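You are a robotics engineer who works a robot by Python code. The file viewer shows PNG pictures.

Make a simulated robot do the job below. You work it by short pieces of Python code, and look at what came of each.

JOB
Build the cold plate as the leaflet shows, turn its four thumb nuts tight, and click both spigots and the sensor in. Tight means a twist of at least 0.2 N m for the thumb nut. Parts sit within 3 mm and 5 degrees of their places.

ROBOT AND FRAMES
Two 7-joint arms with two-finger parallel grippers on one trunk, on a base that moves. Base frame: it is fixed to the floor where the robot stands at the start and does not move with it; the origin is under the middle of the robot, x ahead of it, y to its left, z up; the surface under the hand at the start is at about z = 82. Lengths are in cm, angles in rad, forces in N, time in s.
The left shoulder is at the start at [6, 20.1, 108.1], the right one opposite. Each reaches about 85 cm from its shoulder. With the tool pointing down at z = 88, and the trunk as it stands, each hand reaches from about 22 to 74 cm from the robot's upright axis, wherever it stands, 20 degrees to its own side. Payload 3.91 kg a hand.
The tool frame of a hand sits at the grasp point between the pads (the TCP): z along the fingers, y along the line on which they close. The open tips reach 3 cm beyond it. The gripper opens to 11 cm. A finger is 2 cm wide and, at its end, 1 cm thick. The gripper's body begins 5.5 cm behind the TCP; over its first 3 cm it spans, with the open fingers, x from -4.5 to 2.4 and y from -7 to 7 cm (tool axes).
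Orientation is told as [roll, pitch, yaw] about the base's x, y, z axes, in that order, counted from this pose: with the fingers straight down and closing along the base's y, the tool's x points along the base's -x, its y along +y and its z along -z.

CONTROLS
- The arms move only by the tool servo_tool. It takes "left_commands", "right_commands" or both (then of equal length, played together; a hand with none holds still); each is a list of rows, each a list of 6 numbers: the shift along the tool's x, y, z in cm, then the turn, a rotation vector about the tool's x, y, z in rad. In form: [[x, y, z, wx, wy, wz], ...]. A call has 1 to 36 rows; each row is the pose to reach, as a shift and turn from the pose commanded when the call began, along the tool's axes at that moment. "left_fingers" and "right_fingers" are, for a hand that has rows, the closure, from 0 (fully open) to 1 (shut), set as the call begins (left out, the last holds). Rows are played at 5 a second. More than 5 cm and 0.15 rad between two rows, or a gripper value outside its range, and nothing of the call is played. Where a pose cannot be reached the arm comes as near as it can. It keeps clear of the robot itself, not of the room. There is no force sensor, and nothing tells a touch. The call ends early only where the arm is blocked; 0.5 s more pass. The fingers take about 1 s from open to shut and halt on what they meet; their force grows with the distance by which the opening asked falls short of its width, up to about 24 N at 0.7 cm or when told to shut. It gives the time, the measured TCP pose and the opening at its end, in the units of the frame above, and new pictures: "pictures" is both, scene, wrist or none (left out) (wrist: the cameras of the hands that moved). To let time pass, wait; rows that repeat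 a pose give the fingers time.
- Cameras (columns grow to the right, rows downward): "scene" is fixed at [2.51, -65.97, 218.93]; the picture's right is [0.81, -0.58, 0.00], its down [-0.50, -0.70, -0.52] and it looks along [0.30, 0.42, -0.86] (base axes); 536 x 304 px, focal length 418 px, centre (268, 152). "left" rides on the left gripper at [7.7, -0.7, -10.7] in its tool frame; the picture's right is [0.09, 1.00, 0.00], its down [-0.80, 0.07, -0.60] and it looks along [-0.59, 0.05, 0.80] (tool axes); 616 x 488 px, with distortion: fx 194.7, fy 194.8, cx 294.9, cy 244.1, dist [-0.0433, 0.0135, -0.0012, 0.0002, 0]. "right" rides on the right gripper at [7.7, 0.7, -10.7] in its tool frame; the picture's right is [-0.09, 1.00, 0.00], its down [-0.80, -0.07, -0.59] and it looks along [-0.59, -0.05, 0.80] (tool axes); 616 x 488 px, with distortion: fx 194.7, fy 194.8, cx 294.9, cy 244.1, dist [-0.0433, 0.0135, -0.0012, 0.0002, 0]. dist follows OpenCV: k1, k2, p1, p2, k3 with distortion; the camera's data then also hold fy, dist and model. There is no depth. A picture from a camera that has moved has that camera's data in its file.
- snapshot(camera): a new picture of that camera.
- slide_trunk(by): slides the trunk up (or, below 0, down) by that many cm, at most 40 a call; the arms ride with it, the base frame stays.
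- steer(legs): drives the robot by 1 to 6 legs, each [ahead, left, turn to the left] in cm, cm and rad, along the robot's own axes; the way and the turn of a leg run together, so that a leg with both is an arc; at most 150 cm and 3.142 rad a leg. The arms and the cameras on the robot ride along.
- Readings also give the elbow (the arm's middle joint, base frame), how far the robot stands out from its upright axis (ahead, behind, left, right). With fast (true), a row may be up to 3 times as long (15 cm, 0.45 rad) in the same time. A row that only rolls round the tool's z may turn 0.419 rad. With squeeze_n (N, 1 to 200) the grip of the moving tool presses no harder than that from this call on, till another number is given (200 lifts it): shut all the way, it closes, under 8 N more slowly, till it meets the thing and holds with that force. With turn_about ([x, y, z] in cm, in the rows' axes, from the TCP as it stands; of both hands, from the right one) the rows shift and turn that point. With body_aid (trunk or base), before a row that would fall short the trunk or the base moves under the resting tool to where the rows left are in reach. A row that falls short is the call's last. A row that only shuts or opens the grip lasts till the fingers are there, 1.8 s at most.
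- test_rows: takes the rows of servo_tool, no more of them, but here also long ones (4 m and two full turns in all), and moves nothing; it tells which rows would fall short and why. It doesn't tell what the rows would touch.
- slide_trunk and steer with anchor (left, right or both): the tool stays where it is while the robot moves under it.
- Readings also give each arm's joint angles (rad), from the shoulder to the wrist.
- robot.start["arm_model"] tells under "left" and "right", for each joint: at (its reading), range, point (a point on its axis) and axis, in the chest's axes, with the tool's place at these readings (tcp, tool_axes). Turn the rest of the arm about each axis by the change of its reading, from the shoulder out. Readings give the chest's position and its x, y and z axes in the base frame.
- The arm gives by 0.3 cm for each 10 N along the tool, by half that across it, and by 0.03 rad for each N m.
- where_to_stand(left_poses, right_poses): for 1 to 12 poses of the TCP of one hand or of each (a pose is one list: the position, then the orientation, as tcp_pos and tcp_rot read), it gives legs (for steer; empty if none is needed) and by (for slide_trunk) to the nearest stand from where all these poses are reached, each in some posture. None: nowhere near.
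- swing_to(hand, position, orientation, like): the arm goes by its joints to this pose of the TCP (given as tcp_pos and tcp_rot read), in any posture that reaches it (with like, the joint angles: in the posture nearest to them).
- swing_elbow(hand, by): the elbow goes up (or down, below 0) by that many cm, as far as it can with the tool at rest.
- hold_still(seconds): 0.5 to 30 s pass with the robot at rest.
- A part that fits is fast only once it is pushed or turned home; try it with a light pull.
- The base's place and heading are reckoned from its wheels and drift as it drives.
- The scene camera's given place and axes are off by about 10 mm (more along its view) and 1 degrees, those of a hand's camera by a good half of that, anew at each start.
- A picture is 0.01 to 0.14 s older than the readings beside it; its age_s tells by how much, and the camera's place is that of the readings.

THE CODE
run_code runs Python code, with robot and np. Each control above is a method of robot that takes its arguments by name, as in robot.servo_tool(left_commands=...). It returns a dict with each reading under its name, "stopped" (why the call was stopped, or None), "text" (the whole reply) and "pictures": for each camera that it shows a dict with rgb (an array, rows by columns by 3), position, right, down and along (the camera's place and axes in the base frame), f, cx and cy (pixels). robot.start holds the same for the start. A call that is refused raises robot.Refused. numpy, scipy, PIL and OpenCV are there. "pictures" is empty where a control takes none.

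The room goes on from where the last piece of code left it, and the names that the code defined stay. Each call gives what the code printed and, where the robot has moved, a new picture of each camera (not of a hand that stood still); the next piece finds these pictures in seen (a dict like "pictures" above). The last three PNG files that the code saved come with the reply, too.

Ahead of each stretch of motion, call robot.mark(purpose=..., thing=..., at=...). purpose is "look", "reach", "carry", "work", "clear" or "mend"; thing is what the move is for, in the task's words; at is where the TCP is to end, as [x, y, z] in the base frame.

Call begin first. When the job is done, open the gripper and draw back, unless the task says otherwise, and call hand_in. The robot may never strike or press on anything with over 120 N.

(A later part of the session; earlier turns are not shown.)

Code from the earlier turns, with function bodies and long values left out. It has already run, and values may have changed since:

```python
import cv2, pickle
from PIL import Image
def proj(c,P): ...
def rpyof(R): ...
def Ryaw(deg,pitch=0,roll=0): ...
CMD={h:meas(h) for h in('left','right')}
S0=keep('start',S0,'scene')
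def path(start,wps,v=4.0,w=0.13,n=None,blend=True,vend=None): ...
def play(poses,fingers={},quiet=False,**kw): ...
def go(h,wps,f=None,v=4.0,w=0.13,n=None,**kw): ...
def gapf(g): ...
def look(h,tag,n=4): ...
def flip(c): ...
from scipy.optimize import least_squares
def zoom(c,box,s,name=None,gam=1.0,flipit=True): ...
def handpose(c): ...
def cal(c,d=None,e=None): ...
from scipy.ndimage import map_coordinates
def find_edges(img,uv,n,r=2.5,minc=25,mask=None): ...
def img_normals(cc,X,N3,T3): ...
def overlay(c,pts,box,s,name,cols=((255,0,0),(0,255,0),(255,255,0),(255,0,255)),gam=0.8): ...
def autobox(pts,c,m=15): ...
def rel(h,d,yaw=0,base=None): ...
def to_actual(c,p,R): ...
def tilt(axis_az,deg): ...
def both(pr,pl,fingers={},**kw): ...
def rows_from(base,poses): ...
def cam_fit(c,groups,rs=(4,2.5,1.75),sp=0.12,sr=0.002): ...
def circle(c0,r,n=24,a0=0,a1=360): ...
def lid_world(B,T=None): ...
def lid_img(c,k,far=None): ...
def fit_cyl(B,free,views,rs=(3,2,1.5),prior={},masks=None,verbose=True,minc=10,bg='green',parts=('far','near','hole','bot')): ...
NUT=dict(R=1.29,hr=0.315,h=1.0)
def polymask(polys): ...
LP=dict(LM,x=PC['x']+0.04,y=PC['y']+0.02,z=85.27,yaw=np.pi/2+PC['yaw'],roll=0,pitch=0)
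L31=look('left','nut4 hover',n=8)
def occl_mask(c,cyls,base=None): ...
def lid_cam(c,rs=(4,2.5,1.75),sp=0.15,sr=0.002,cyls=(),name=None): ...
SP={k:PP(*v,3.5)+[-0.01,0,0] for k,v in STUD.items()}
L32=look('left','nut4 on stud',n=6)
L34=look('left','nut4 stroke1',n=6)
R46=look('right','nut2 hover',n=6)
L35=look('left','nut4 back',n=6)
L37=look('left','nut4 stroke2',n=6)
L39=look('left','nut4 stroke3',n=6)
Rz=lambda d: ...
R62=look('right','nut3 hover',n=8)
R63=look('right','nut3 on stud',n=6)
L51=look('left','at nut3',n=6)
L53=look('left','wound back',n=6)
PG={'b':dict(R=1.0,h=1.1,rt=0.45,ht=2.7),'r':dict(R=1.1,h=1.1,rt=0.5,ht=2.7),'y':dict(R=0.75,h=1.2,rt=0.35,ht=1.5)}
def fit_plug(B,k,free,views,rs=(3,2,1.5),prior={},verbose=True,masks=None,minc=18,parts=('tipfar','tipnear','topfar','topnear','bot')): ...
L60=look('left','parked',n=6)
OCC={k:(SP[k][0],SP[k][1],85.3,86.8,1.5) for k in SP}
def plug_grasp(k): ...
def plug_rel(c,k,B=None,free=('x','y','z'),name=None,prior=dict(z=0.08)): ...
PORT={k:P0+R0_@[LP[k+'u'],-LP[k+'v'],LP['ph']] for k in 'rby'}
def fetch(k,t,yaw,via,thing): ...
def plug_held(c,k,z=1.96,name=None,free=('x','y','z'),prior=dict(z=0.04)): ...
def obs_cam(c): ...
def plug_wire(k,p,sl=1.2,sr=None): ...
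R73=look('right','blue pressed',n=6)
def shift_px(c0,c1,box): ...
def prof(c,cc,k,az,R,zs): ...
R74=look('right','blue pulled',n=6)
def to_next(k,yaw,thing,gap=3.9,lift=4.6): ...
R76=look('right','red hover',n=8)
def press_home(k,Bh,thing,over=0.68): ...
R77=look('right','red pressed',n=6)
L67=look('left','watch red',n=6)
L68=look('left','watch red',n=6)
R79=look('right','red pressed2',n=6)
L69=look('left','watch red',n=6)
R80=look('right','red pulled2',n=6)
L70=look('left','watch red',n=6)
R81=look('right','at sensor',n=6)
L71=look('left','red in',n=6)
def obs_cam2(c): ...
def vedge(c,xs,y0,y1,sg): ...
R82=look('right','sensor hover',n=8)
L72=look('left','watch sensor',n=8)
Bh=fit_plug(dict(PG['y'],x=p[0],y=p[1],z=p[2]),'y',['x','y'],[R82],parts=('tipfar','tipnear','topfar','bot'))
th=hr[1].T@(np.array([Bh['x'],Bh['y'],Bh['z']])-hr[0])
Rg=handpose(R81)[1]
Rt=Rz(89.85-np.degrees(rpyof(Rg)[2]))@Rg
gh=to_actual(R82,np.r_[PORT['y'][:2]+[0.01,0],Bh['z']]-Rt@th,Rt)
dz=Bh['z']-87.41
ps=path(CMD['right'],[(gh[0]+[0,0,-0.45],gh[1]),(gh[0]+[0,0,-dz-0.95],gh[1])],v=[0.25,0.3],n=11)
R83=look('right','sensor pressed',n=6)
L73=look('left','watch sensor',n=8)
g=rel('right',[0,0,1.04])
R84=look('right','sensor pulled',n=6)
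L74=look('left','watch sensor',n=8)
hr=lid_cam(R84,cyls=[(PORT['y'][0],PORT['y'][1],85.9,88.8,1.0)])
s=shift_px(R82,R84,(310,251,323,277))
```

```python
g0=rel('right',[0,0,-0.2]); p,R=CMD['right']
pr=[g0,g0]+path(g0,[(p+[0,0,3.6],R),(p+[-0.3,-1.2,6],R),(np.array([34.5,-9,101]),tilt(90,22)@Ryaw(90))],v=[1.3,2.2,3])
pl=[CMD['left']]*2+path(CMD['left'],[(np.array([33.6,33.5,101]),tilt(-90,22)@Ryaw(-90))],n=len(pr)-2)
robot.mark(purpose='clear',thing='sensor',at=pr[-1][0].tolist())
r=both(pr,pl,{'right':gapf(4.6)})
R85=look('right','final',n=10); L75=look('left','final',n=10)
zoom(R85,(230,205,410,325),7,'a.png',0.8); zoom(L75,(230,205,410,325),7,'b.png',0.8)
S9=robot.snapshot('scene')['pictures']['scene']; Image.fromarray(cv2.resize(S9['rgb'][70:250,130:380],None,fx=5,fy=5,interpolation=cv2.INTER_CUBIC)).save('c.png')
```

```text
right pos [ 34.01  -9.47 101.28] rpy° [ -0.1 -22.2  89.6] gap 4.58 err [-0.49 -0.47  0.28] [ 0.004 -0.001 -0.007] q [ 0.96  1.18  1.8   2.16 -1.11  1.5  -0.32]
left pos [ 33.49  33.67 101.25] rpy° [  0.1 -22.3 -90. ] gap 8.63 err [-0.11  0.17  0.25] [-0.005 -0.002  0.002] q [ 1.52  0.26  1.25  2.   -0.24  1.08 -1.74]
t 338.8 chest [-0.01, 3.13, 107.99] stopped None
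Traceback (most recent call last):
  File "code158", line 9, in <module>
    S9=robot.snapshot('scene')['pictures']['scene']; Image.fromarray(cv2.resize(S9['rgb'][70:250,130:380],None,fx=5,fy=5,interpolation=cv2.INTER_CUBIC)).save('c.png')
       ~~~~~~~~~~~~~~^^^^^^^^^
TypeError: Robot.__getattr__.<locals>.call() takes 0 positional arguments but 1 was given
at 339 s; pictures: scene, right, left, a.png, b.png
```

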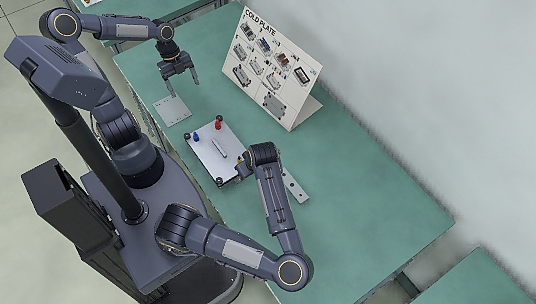

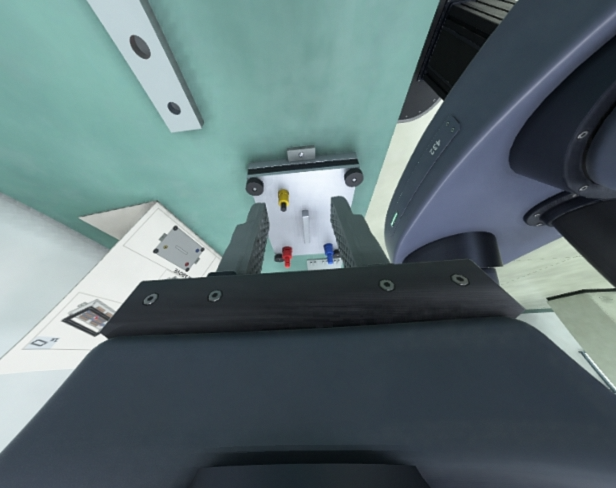

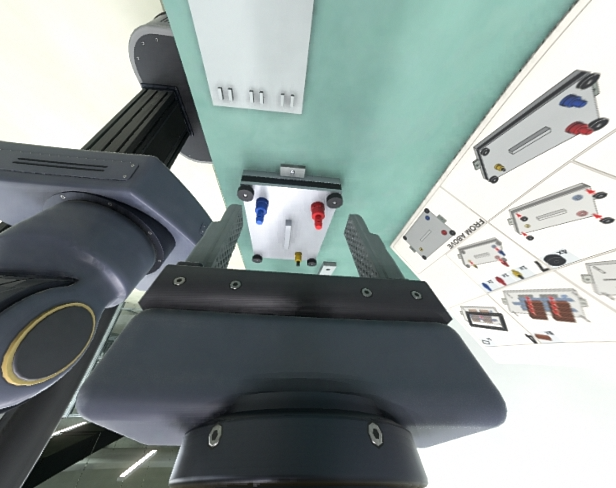

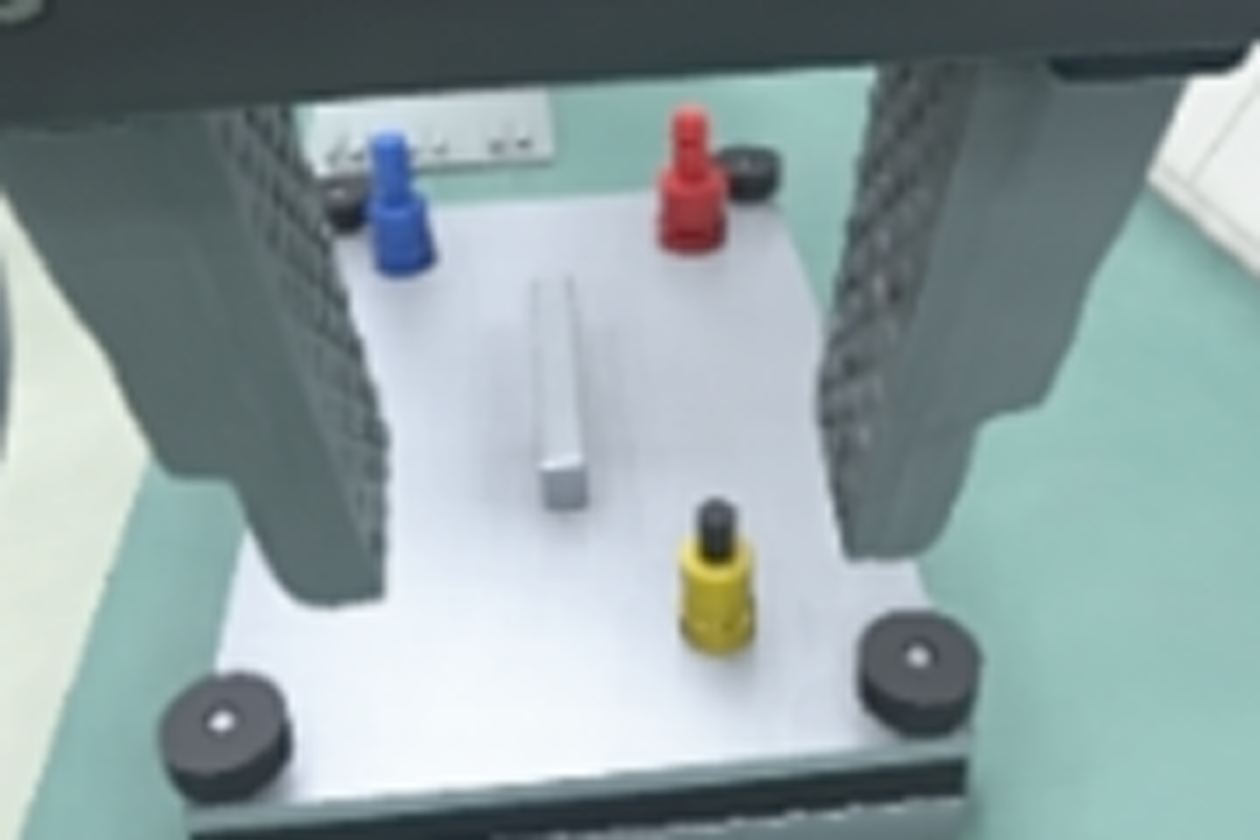

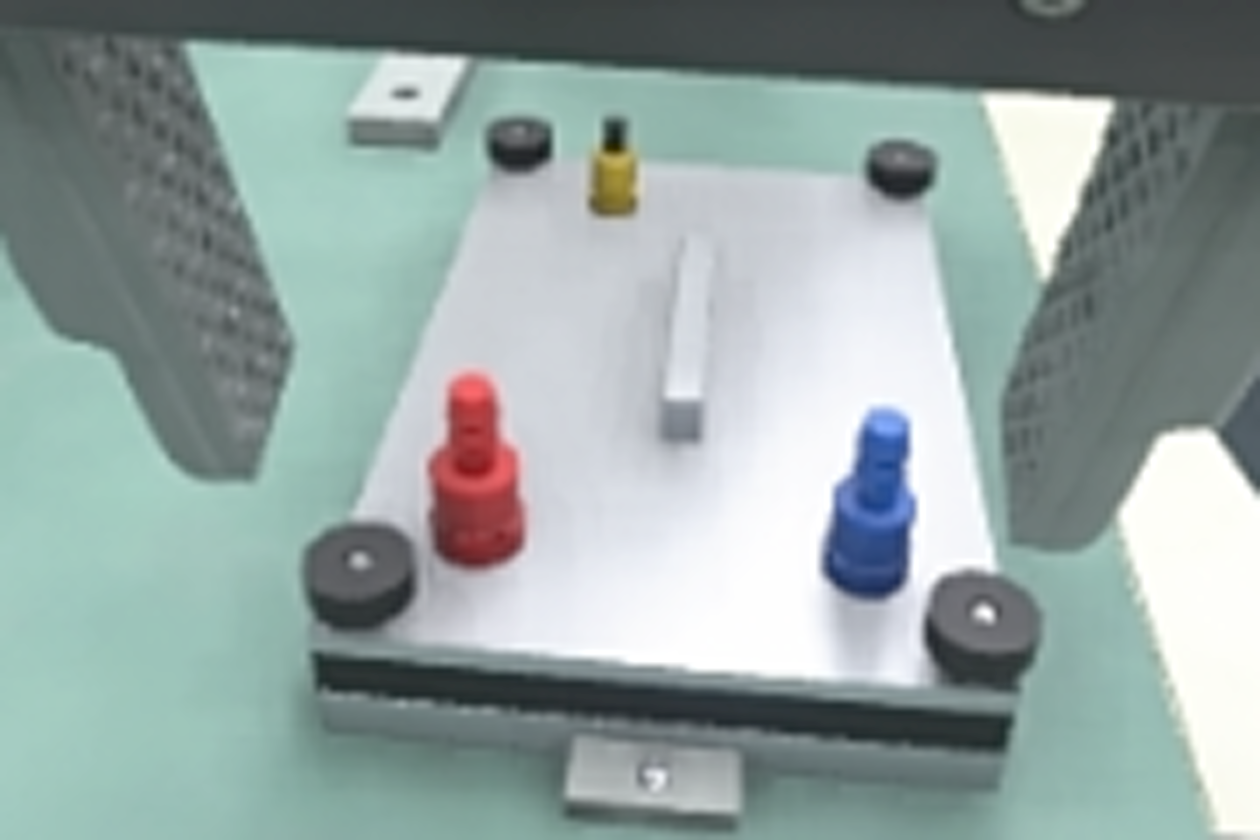

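```python
def port_h(k,views):
    def G(b):
        o={}
        for key,(z,r_,sg) in dict(o=(b[2],b[3],-1),i=(b[2],b[4],1)).items():
            X,N,T=circle([b[0],b[1],z],r_,32); o[key]=(X,N*sg,T)
        return o
    b=np.r_[PORT[k],LP[k+'o'],LP[k+'i']]; ms=[]; g=G(b)
    for c in views:
        cc=cal(c,None,c['e']); m=occl_mask(c,[v for kk,v in OCC.items() if kk in SP])
        for key,(X,N,T) in g.items():
            uv,n=img_normals(cc,X,N,T); Y=c['rgb'].astype(float)@[.299,.587,.114]
            far=((cc['position']-X)*N).sum(1)>0
            if key=='o':
                M1,o1=find_edges(-Y,uv,n,1.5,20,m); M2,o2=find_edges(Y,uv,n,1.5,8,m); M=np.where(far[:,None],M1,M2); ok=np.where(far,o1,o2)
            else: M,ok=find_edges(Y,uv,n,1.5,10,m); ok&=far
            if ok.any(): ms.append((cc,key,np.where(ok)[0],M[ok],n[ok]))
    s=least_squares(lambda b:np.concatenate([((proj(cc,G(b)[key][0][i])-M)*n).sum(1)/0.3 for cc,key,i,M,n in ms]),b,loss='soft_l1'); print(k,np.round(s.x,3),len(s.fun))
V=[L31,L32,L34,L35,L37,L39,R62,R63,R46,L51,L53,L60]
for k in 'rb': port_h(k,V)
mAll=np.ones((488,616),np.uint8)
def fin_cam(c,poly):
    m=occl_mask(dict(c,nomask=True),list(OCC.values())+[(PORT['y'][0],PORT['y'][1],85.9,88.8,1.0)],polymask([poly])); gs=[]; a=c['rgb'].astype(float); cc=cal(c)
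    for k,X,N,T in lid_world(LP):
        if k=='out': gs.append((X,N,T,lid_img(c,k),15,m,0.3))
    for k in 'rby':
        az=np.degrees(np.arctan2(*(cc['position']-PORT[k])[1::-1])); X,N,T=circle(PORT[k]-[0,0,0.69],LP[k+'o'],16,az-70,az+70); gs.append((X,N,T,a[...,2] if k=='y' else a[...,1],25,mAll,0.3))
    return cam_fit(c,gs,rs=(3,2,1.5))
fin_cam(L75,[(276,222),(372,222),(372,290),(390,300),(390,325),(265,325),(276,270)]); fin_cam(R85,[(282,222),(345,220),(345,288),(375,292),(375,330),(250,330),(262,297),(289,295)])
for c in(L75,R85):
    c['nomask']=True
    for k in 'rby': fit_plug(dict(PG[k],x=PORT[k][0],y=PORT[k][1],z=87.4),k,['x','y','z'],[c],prior=dict(x=0.01,y=0.01,z=0.3),parts=('tipfar','tipnear','topfar','topnear'))
    for k in(('NL','FL') if c is L75 else('NR','FR')): print(k,end=' '); fit_cyl(dict(NUT,x=SP[k][0],y=SP[k][1],z=86.67),['z'],[c],parts=('far','near'),minc=8)
    c.pop('nomask')
S9=robot.snapshot(camera='scene')['pictures']['scene']
Image.fromarray(np.vstack([cv2.resize(s['rgb'][0:280,110:460],None,fx=2.6,fy=2.6,interpolation=cv2.INTER_CUBIC) for s in(S0,S9)])).save('c.png')
```

```text
r [38.266 20.116 86.016  1.195  0.772] 381
b [28.654 20.094 86.024  1.09   0.674] 386
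n [66, 16, 16, 16] med 0.21 hand [ 33.554  33.75  101.306] [  0.16 -22.42 -90.03] raw [ 33.51  33.61 101.21] [  0.15 -22.35 -90.07]
n [28, 16, 16, 16] med 0.21 hand [ 34.115  -9.507 101.444] [ 2.000e-02 -2.221e+01  8.970e+01] raw [ 34.13  -9.33 101.51] [ -0.13 -22.22  89.86]
r {'x': 38.271, 'y': 20.124, 'z': 87.561} sd [0.009 0.01  0.019] n 32 med px 0.14
b {'x': 28.634, 'y': 20.104, 'z': 87.449} sd [0.01  0.01  0.019] n 30 med px 0.13
y {'x': 36.697, 'y': 2.452, 'z': 87.153} sd [0.01  0.01  0.027] n 21 med px 0.12
NL {'z': 86.745} sd [0.015] n 41 med px 0.10
FL {'z': 86.721} sd [0.014] n 41 med px 0.09
r {'x': 38.28, 'y': 20.124, 'z': 87.49} sd [0.015 0.01  0.028] n 35 med px 0.41
b {'x': 28.632, 'y': 20.104, 'z': 87.39} sd [0.01  0.01  0.028] n 29 med px 0.18
y {'x': 36.697, 'y': 2.452, 'z': 87.406} sd [0.009 0.01  0.019] n 28 med px 0.11
NR {'z': 86.775} sd [0.015] n 41 med px 0.09
FR {'z': 86.758} sd [0.014] n 40 med px 0.09
at 339 s; pictures: c.png
```

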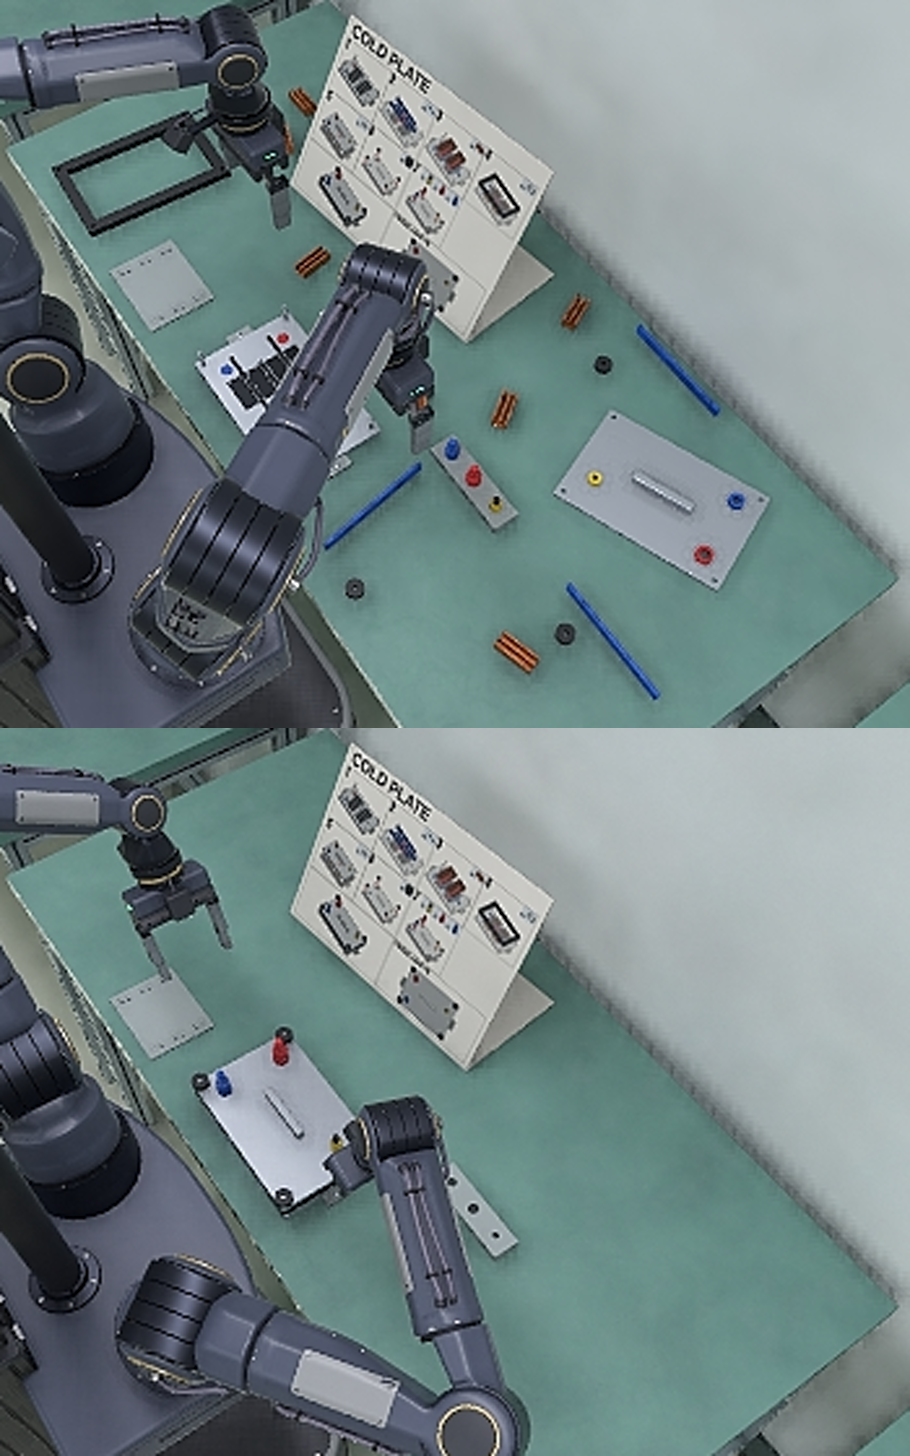

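```python
def redprof(c,xs,ys):
    a=flip(c).astype(float); s=a[...,0]-a[...,1]; Y=a@[.299,.587,.114]
    return [np.mean([map_coordinates(I,[ys,0*ys+x],order=3) for x in xs],0) for I in(s,Y)]
ims=[zoom(c,(282,232,300,276),16,None,0.6) for c in(L67,L69,L70,L72,L73)]
im=np.hstack(ims).copy()
for y in range(0,im.shape[0],64): im[y,:]=im[y,:]//2
Image.fromarray(im).save('a.png')
for n,c in(('press1',L67),('pull1',L68),('press2',L69),('pull2',L70),('free71',L71),('free72',L72),('free73',L73),('free74',L74)):
    a=flip(c).astype(float); s=a[...,0]-a[...,1]; out=[]
    for x in(290,291,292):
        col=s[230:246,x]; top=np.median(col[-5:]); i=np.argmax(col>0.5*top); out.append(230+i-(col[i]-0.5*top)/(col[i]-col[i-1]))
    print(n,np.round(out,2),'ref shift',shift_px(L70,c,(352,240,372,278)))
```

```text
press1 [238.28 237.98 237.82] ref shift [-0.23  0.04]
pull1 [235.93 235.82 235.71] ref shift [-0.16  0.17]
press2 [238.37 238.19 238.06] ref shift [-0.23 -0.07]
pull2 [237.62 237.48 237.41] ref shift [ 0. -0.]
free71 [236.96 236.68 236.59] ref shift [-0.03  0.34]
free72 [236.67 236.4  236.33] ref shift [-0.04  0.12]
free73 [236.71 236.47 236.42] ref shift [-0.28  0.04]
free74 [236.83 236.49 236.32] ref shift [0.38 0.1 ]
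at 339 s; pictures: a.png
```

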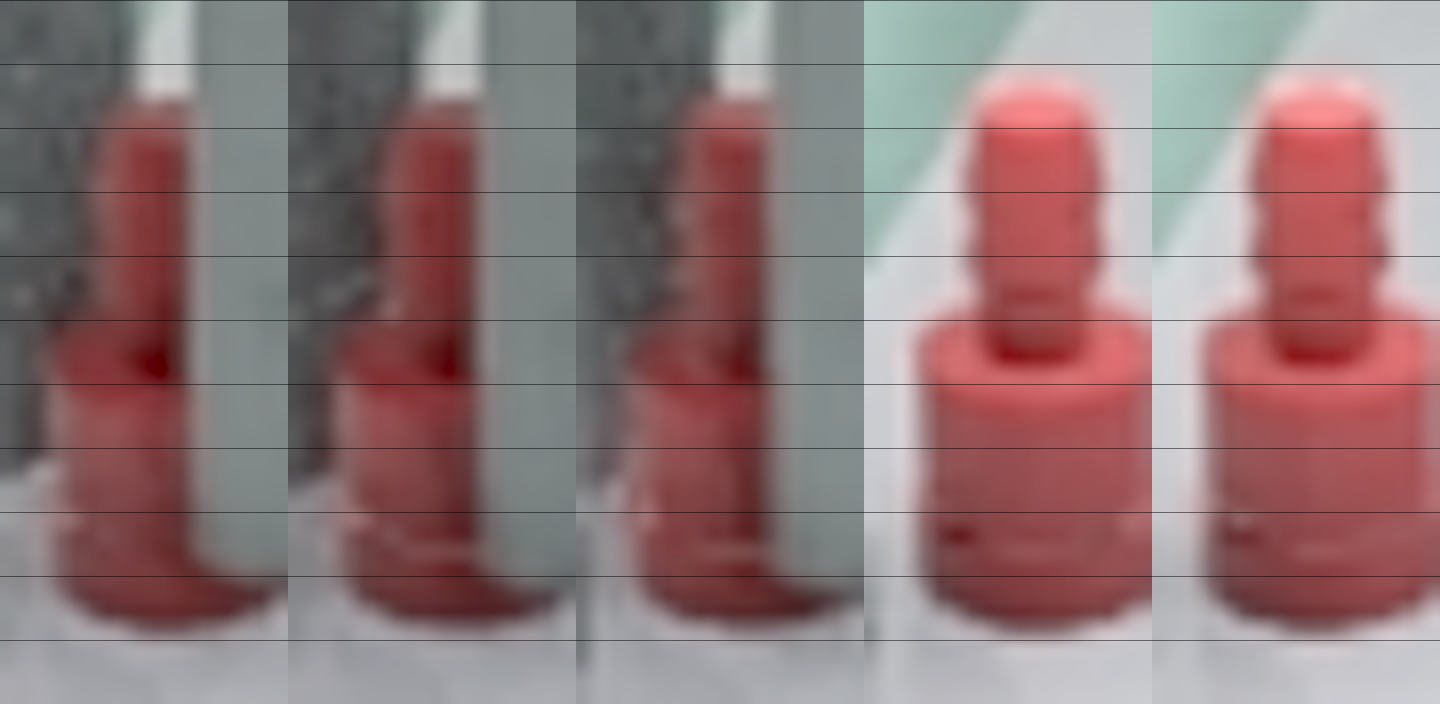

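```python
def lum_edges(c,k,cc=None,z0=87.42):
    cc=cc or cal(c,None,c['e']); Y=c['rgb'].astype(float)@[.299,.587,.114]; az=np.degrees(np.arctan2(*(cc['position']-PORT[k])[1::-1])); B=PG[k]; out=[]
    for z,r_,sg,mc in((z0+B['ht'],0.5,-1,5),(z0,B['R'],-1,5),(85.27,LP[k+'o'],1,20)):
        X,N,T=circle([PORT[k][0],PORT[k][1],z],r_,15,az-56,az+64); uv,n=img_normals(cc,X,N,T); M,ok=find_edges(sg*Y,uv,n,1.75,mc)
        s=((proj(cc,X+[0,0,0.05])-uv)*n).sum(1)/0.05; d=((M-uv)*n).sum(1); out.append(float((d*s)[ok].sum()/(s*s)[ok].sum()) if ok.sum()>4 else np.nan)
    return np.round(out,2)
for n,c in(('L71',L71),('L72',L72),('L73',L73),('L74',L74),('L75',L75),('R85',R85)):
    a,b=lum_edges(c,'r'),lum_edges(c,'b'); print(n,'red',a,'blue',b,'diff',np.round(a-b,2))
for n,c in(('R76',R76),('R77',R77),('R79',R79)): print(n,'blue',lum_edges(c,'b'))
for n,c in(('R73',R73),('R74',R74)): print(n,'blue held',lum_edges(c,'b'))
for n,c in(('R77',R77),('R79',R79),('R80',R80)): print(n,'red held',lum_edges(c,'r'))
Image.fromarray(np.hstack([zoom(c,(298,236,336,302),12,None,0.6) for c in(R74,R77,R80)])).save('a.png')
```

```text
L71 red [0.13 0.14 0.02] blue [0.08 0.05 0.02] diff [0.05 0.09 0.  ]
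L72 red [0.14 0.15 0.01] blue [0.04 0.04 0.02] diff [ 0.1   0.11 -0.01]
L73 red [0.14 0.14 0.01] blue [0.02 0.04 0.02] diff [ 0.12  0.1  -0.01]
L74 red [0.15 0.15 0.02] blue [0.04 0.03 0.02] diff [0.11 0.12 0.  ]
L75 red [0.15 0.18 0.02] blue [0.05 0.08 0.02] diff [0.1 0.1 0. ]
R85 red [ 0.24 -0.    0.01] blue [ 0.23 -0.09 -0.01] diff [0.01 0.09 0.02]
R76 blue [-0.04  0.06 -0.1 ]
R77 blue [-0.03  0.05 -0.08]
R79 blue [-0.01  0.08 -0.07]
R73 blue held [ 0.1    nan -0.16]
R74 blue held [ 0.1    nan -0.17]
R77 red held [ 0.03   nan -0.09]
R79 red held [ 0.13   nan -0.07]
R80 red held [ 0.11   nan -0.07]
at 339 s; pictures: a.png
```

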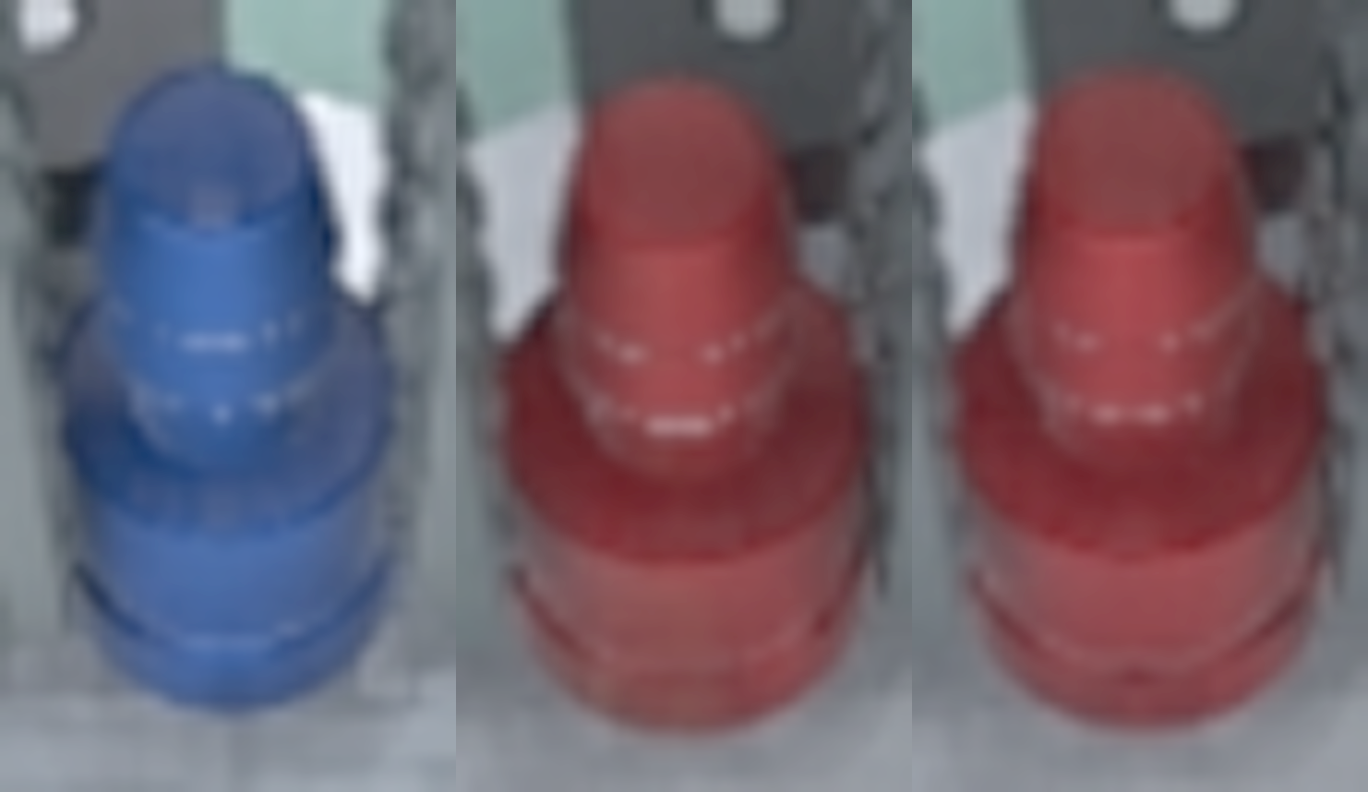

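```python
hov=np.r_[PORT['r'][:2],93.9]+[0.08,-0.1,-0.3]; BACK=CMD['left']
ps=path(CMD['left'],[(hov+[-0.6,1.6,2.0],tilt(-90,2)@Ryaw(-90)),(hov,Ryaw(-90))],v=[2.2,1.2])
robot.mark(purpose='mend',thing='red spigot',at=hov.tolist())
t=robot.test_rows(left_commands=rows_from(CMD['left'],ps))['text']; assert t.startswith('every'),t
r=play({'left':ps},{'left':1})
L76=look('left','over red',n=8); OCC['y']=(PORT['y'][0],PORT['y'][1],85.9,88.8,1.0)
hp=lid_cam(L76,name='a.png')
cc=cal(L76,None,L76['e']); overlay(L76,[proj(cc,plug_wire('r',np.r_[PORT['r'][:2],87.52])[:46]),proj(cc,hp[0]+hp[1]@[0,0,3])],(290,240,350,320),12,'b.png')
```

```text
left pos [38.13 20.11 93.81] rpy° [ -0.1  -0.3 -90.1] gap 0.0 err [-0.22  0.09  0.21] [-0.005  0.001 -0.002] q [ 0.48  0.58  0.8   2.08 -0.94  1.   -0.65]
t 341.3 chest [0.03, 3.09, 107.99] stopped None
n [27, 0, 0, 0, 0, 0, 0, 0, 0, 0] med 0.23 hand [38.238 20.124 93.944] [ 1.000e-02 -2.100e-01 -9.015e+01] raw [38.15 20.08 93.98] [-3.00e-02 -2.30e-01 -9.01e+01]
at 341 s; pictures: scene, left, a.png, b.png
```

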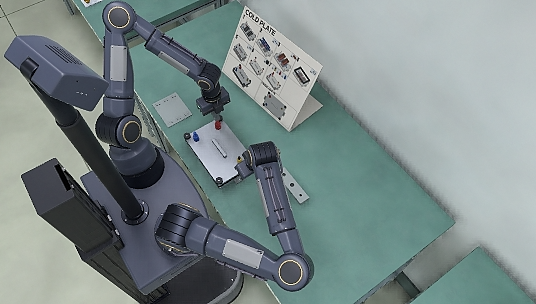

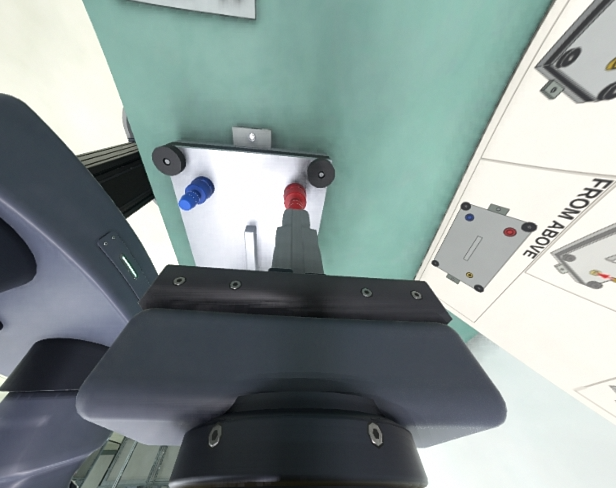

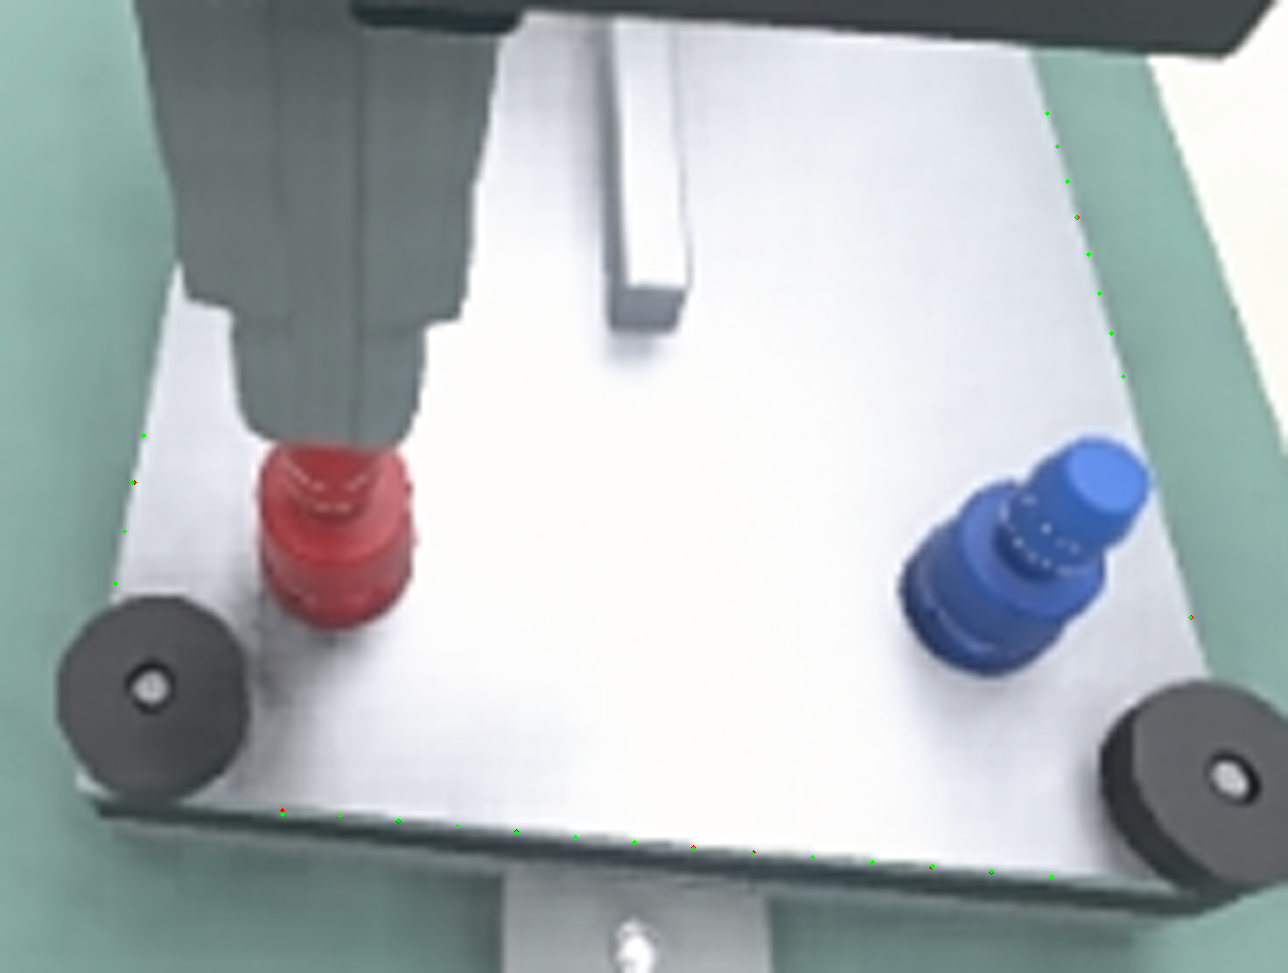

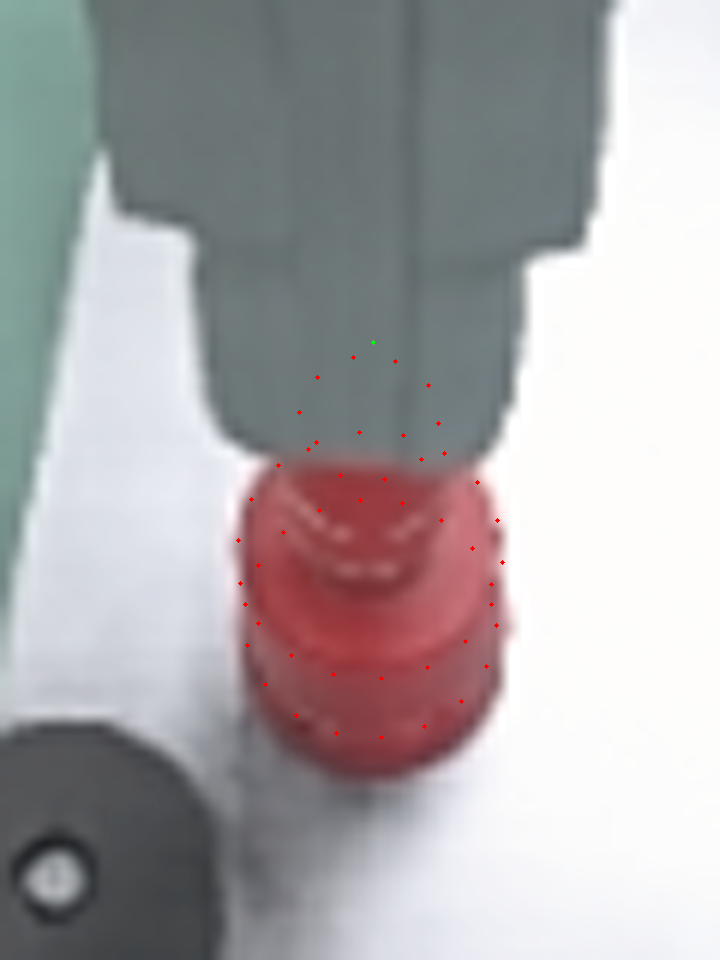

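```python
g=rel('left',[0.03,0,-2.4])
robot.mark(purpose='mend',thing='red spigot',at=g[0].tolist())
r=go('left',[g],n=8)
L77=look('left','red pressed from top',n=8); R86=look('right','watch red',n=10)
hp=lid_cam(L77); print('err',hp[0][2]-CMD['left'][0][2],'free',L76['hp'][0][2]-L76['cmd'][0][2])
Image.fromarray(np.hstack([zoom(c,(298,262,342,318),12,None,0.7) for c in(L76,L77)])).save('a.png')
Image.fromarray(np.hstack([zoom(c,(318,212,345,246),20,None,0.7) for c in(R85,R86)])).save('b.png')
```

```text
left pos [38.32 20.14 93.02] rpy° [  0.2   0.1 -90.1] gap 0.0 err [-0.06  0.12  1.82] [ 0.002 -0.004 -0.001] q [ 0.48  0.62  0.79  2.08 -0.99  0.98 -0.61]
t 343.0 chest [-0.26, 3.19, 107.98] stopped None
n [26, 0, 0, 0, 0, 0, 0, 0, 0, 0] med 0.24 hand [38.327 20.023 92.884] [ 2.400e-01 -1.000e-02 -9.025e+01] raw [38.34 19.94 92.88] [ 2.300e-01 -3.000e-02 -9.021e+01]
err 1.6841185407019026 free 0.3442430424302785
at 343 s; pictures: scene, left, a.png, b.png
```

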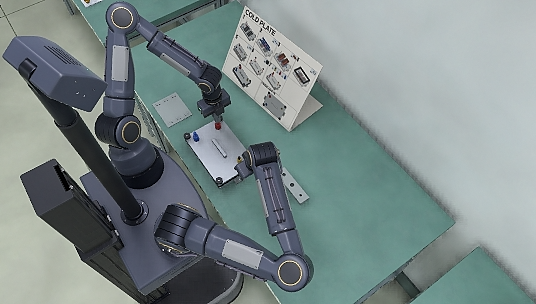

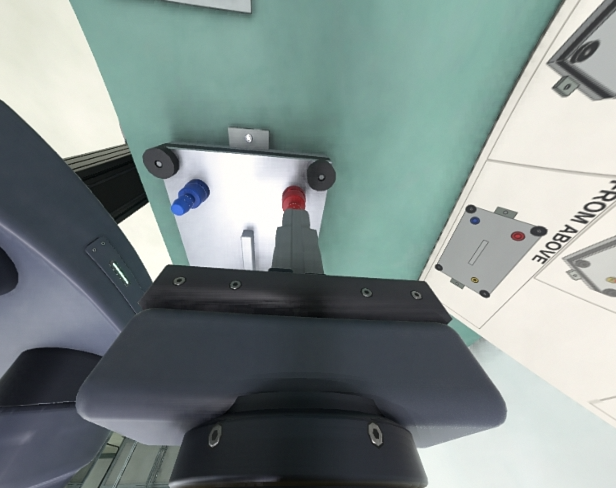

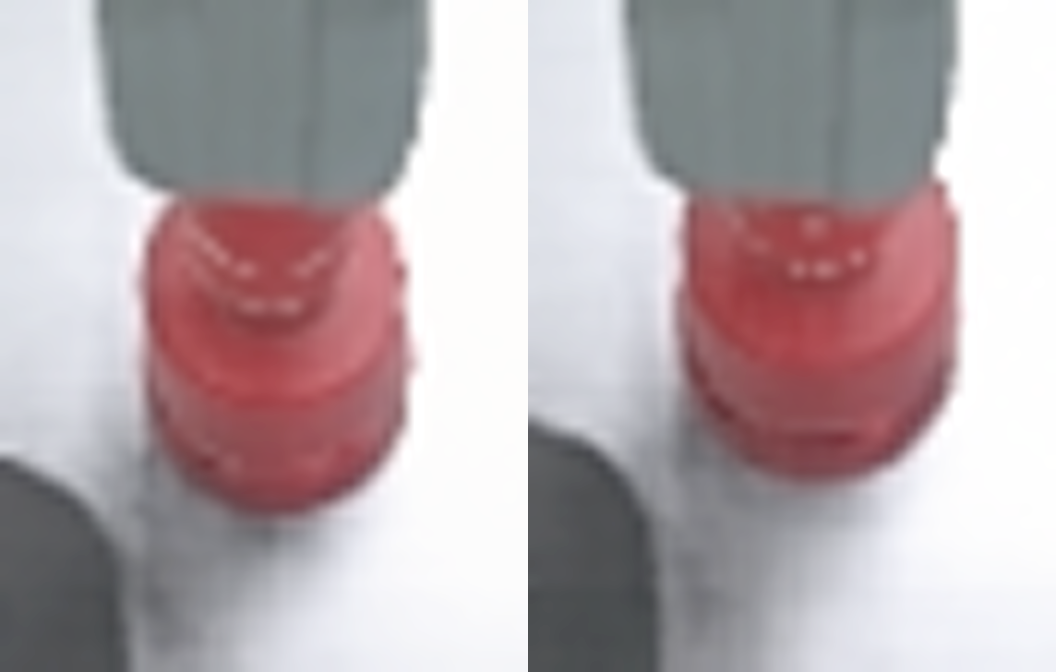

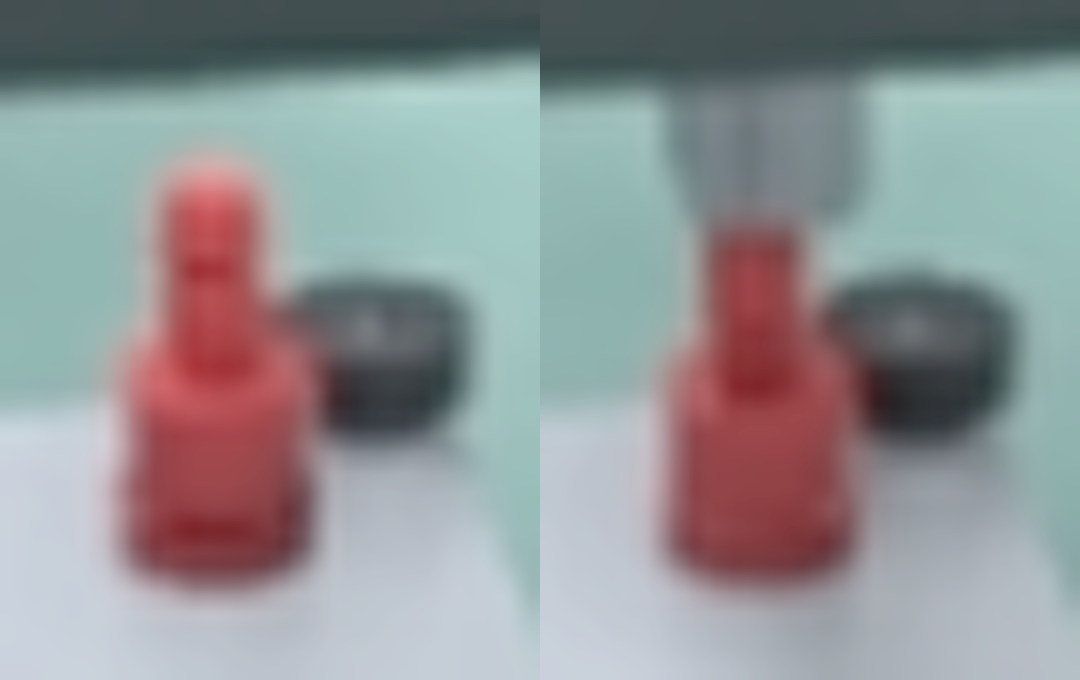

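```python
p,R=CMD['left']
ps=path(CMD['left'],[(p+[0,0,2.6],R),(p+[-0.6,1.6,4.6],tilt(-90,2)@R),BACK],v=[0.9,1.6,2.4])
robot.mark(purpose='clear',thing='red spigot',at=BACK[0].tolist())
r=play({'left':ps})
L78=look('left','after top press',n=10); R87=look('right','after top press',n=10)
fin_cam(L78,[(276,222),(306,222),(306,275),(336,278),(336,222),(372,222),(372,290),(390,300),(390,325),(265,325),(276,270)]); fin_cam(R87,[(282,222),(345,220),(345,288),(375,292),(375,330),(250,330),(262,297),(289,295)])
for n,c in(('L75 before',L75),('L78 after',L78),('R85 before',R85),('R87 after',R87)):
    a,b=lum_edges(c,'r'),lum_edges(c,'b'); print(n,'red',a,'blue',b,'diff',np.round(a-b,2))
R87['nomask']=True
for k in 'rby': fit_plug(dict(PG[k],x=PORT[k][0],y=PORT[k][1],z=87.4),k,['x','y','z'],[R87],prior=dict(x=0.01,y=0.01,z=0.3),parts=('tipfar','tipnear','topfar','topnear'))
R87.pop('nomask')
Image.fromarray(np.vstack([zoom(c,(270,250,385,296),11,None,0.7) for c in(L75,L78)])).save('a.png')
Image.fromarray(np.hstack([zoom(c,(318,212,345,246),20,None,0.7) for c in(R85,R87)])).save('b.png')
```

```text
left pos [ 33.51  33.55 101.35] rpy° [  0.1 -21.8 -90.1] gap 0.0 err [-0.09  0.05  0.35] [ 0.004 -0.002 -0.   ] q [ 1.51  0.23  1.22  2.   -0.21  1.08 -1.76]
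t 345.8 chest [-0.06, 3.26, 107.81] stopped None
n [56, 16, 16, 0] med 0.24 hand [ 33.483  33.678 101.375] [  0.11 -21.83 -89.98] raw [ 33.45  33.49 101.41] [  0.15 -21.83 -90.01]
n [27, 16, 16, 16] med 0.27 hand [ 34.152  -9.466 101.454] [ 7.000e-02 -2.219e+01  8.964e+01] raw [ 34.23  -9.35 101.54] [-1.000e-02 -2.221e+01  8.970e+01]
L75 before red [0.15 0.18 0.02] blue [0.05 0.08 0.02] diff [0.1 0.1 0. ]
L78 after red [0.07 0.07 0.02] blue [0.05 0.08 0.02] diff [ 0.02 -0.01  0.  ]
R85 before red [ 0.24 -0.    0.01] blue [ 0.23 -0.09 -0.01] diff [0.01 0.09 0.02]
R87 after red [ 0.16 -0.15 -0.  ] blue [ 0.24 -0.08 -0.01] diff [-0.08 -0.07  0.01]
r {'x': 38.276, 'y': 20.124, 'z': 87.365} sd [0.011 0.01  0.031] n 34 med px 0.42
b {'x': 28.63, 'y': 20.104, 'z': 87.348} sd [0.01  0.01  0.027] n 26 med px 0.16
y {'x': 36.697, 'y': 2.452, 'z': 87.395} sd [0.009 0.01  0.02 ] n 28 med px 0.13
at 346 s; pictures: scene, left, a.png, b.png
```

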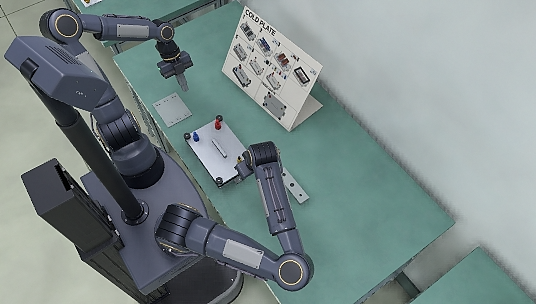

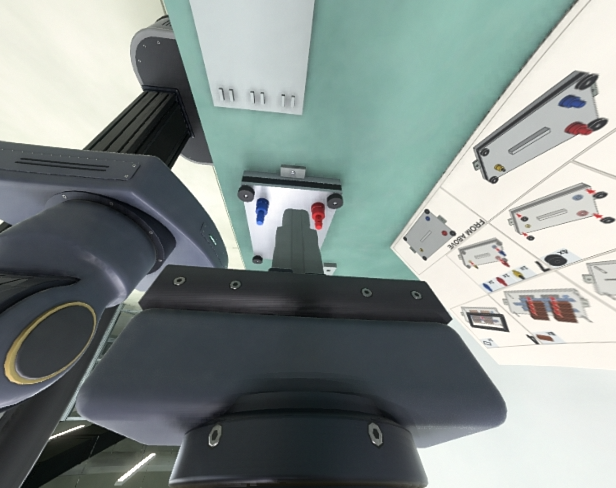

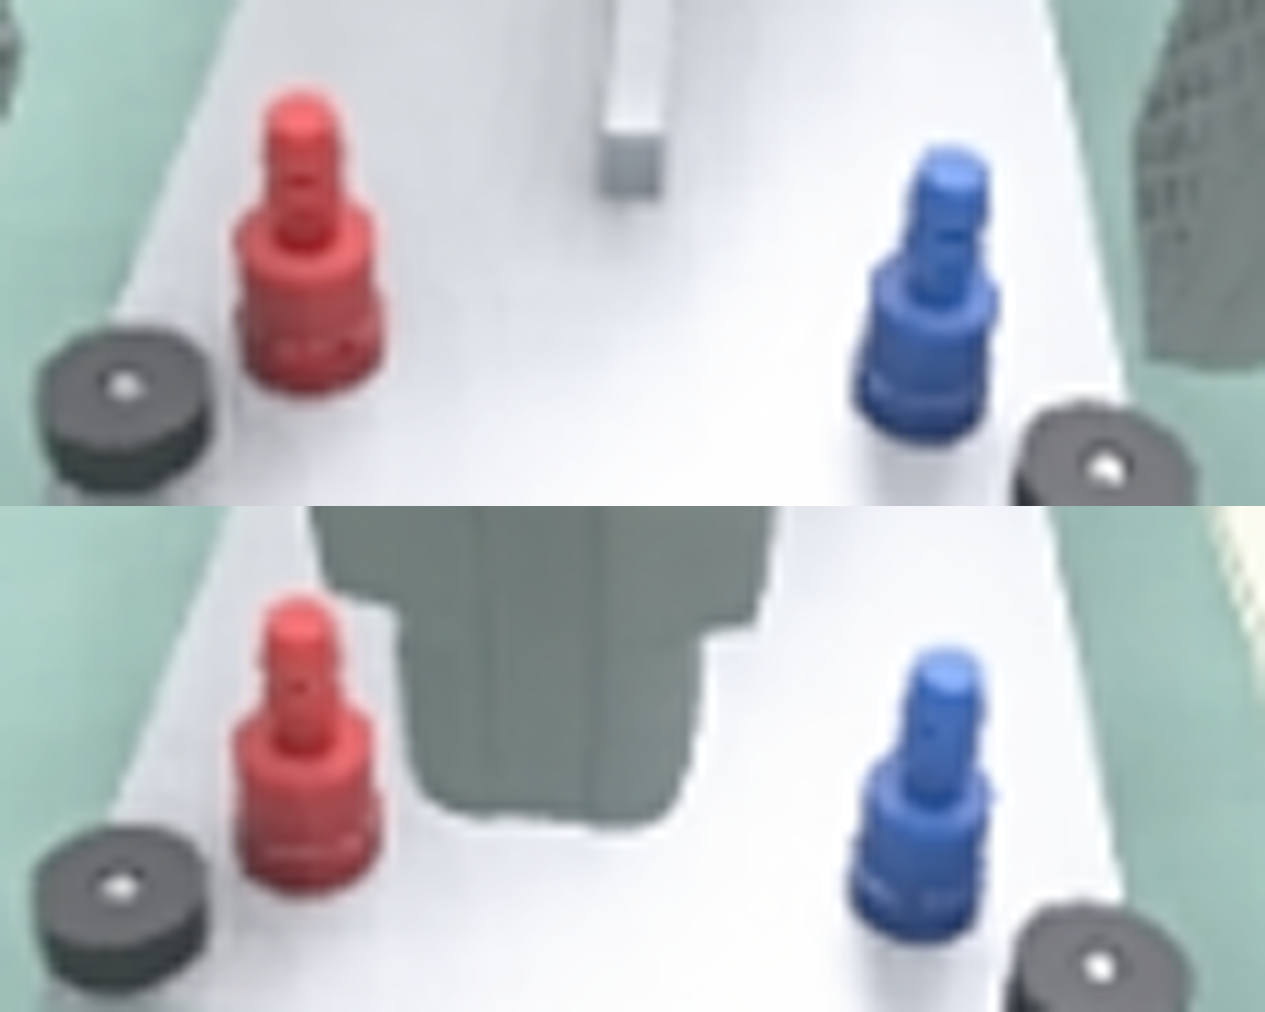

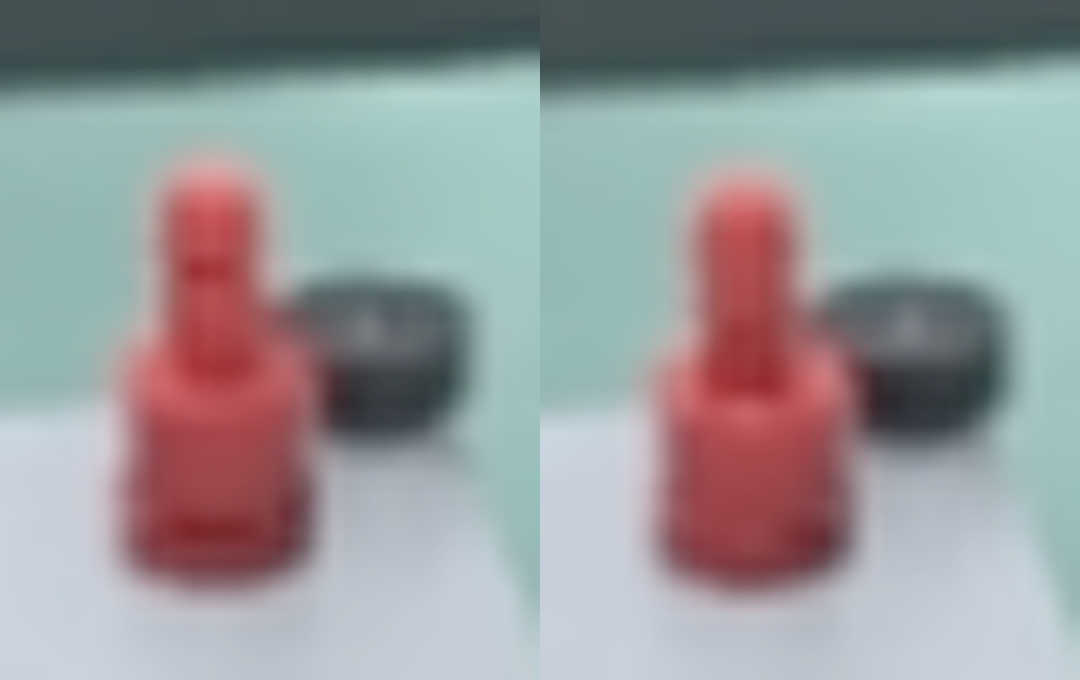

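```python
def sens_len(c,cc,xy,zfoot,rfoot,z0,dbgname=None,skipfoot=False):
    """apparent height offsets of: tip (far, near), stub root, collar edge, foot"""
    a=c['rgb'].astype(float); Y=a@[.299,.587,.114]; az=np.degrees(np.arctan2(*(cc['position'][:2]-xy)[::-1])); out=[]; D=[[],[]]
    for z,r_,a0,sg,mc in((z0+1.32,0.4,180,1,20),(z0,0.4,0,1,20),(zfoot,rfoot,0,1,8)):
        X,N,T=circle([xy[0],xy[1],z],r_,15,az+a0-56,az+a0+64); uv,n=img_normals(cc,X,N,T); M,ok=find_edges(sg*Y,uv,n,2.0,mc)
        s=((proj(cc,X+[0,0,0.05])-uv)*n).sum(1)/0.05; d=((M-uv)*n).sum(1); out.append(float((d*s)[ok].sum()/(s*s)[ok].sum()) if ok.sum()>4 else np.nan); D[0].append(uv[ok]); D[1].append(M[ok])
    if dbgname:
        P=[np.concatenate(D[0]),np.concatenate(D[1])]; b,s=autobox(P,c); overlay(c,P,b,s,dbgname)
    o=np.array(out); return np.round(o,2),'mean of stub - foot %.2f'%(o[:2].mean()-o[2])
for n,c in(('pressed',R83),('pulled',R84),('free',R85),('free',R87),('left pressed',L73),('left pulled',L74),('left free',L75)):
    if 'e' not in c: obs_cam2(c)
    print(n,*sens_len(c,cal(c,None,c['e']),PORT['y'][:2],85.27,0.867,87.42,{'pulled':'a.png','free':'b.png'}.get(n)))
```

```text
pressed [ 0.06  0.15 -0.1 ] mean of stub - foot 0.20
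pulled [ 0.08  0.18 -0.09] mean of stub - foot 0.22
free [-0.04  0.15 -0.07] mean of stub - foot 0.13
free [-0.03  0.14 -0.04] mean of stub - foot 0.09
left pressed [-0.37  0.12 -0.06] mean of stub - foot -0.07
left pulled [-0.36  0.1  -0.05] mean of stub - foot -0.08
left free [-0.25  0.17 -0.03] mean of stub - foot -0.01
at 346 s; pictures: a.png, b.png
```

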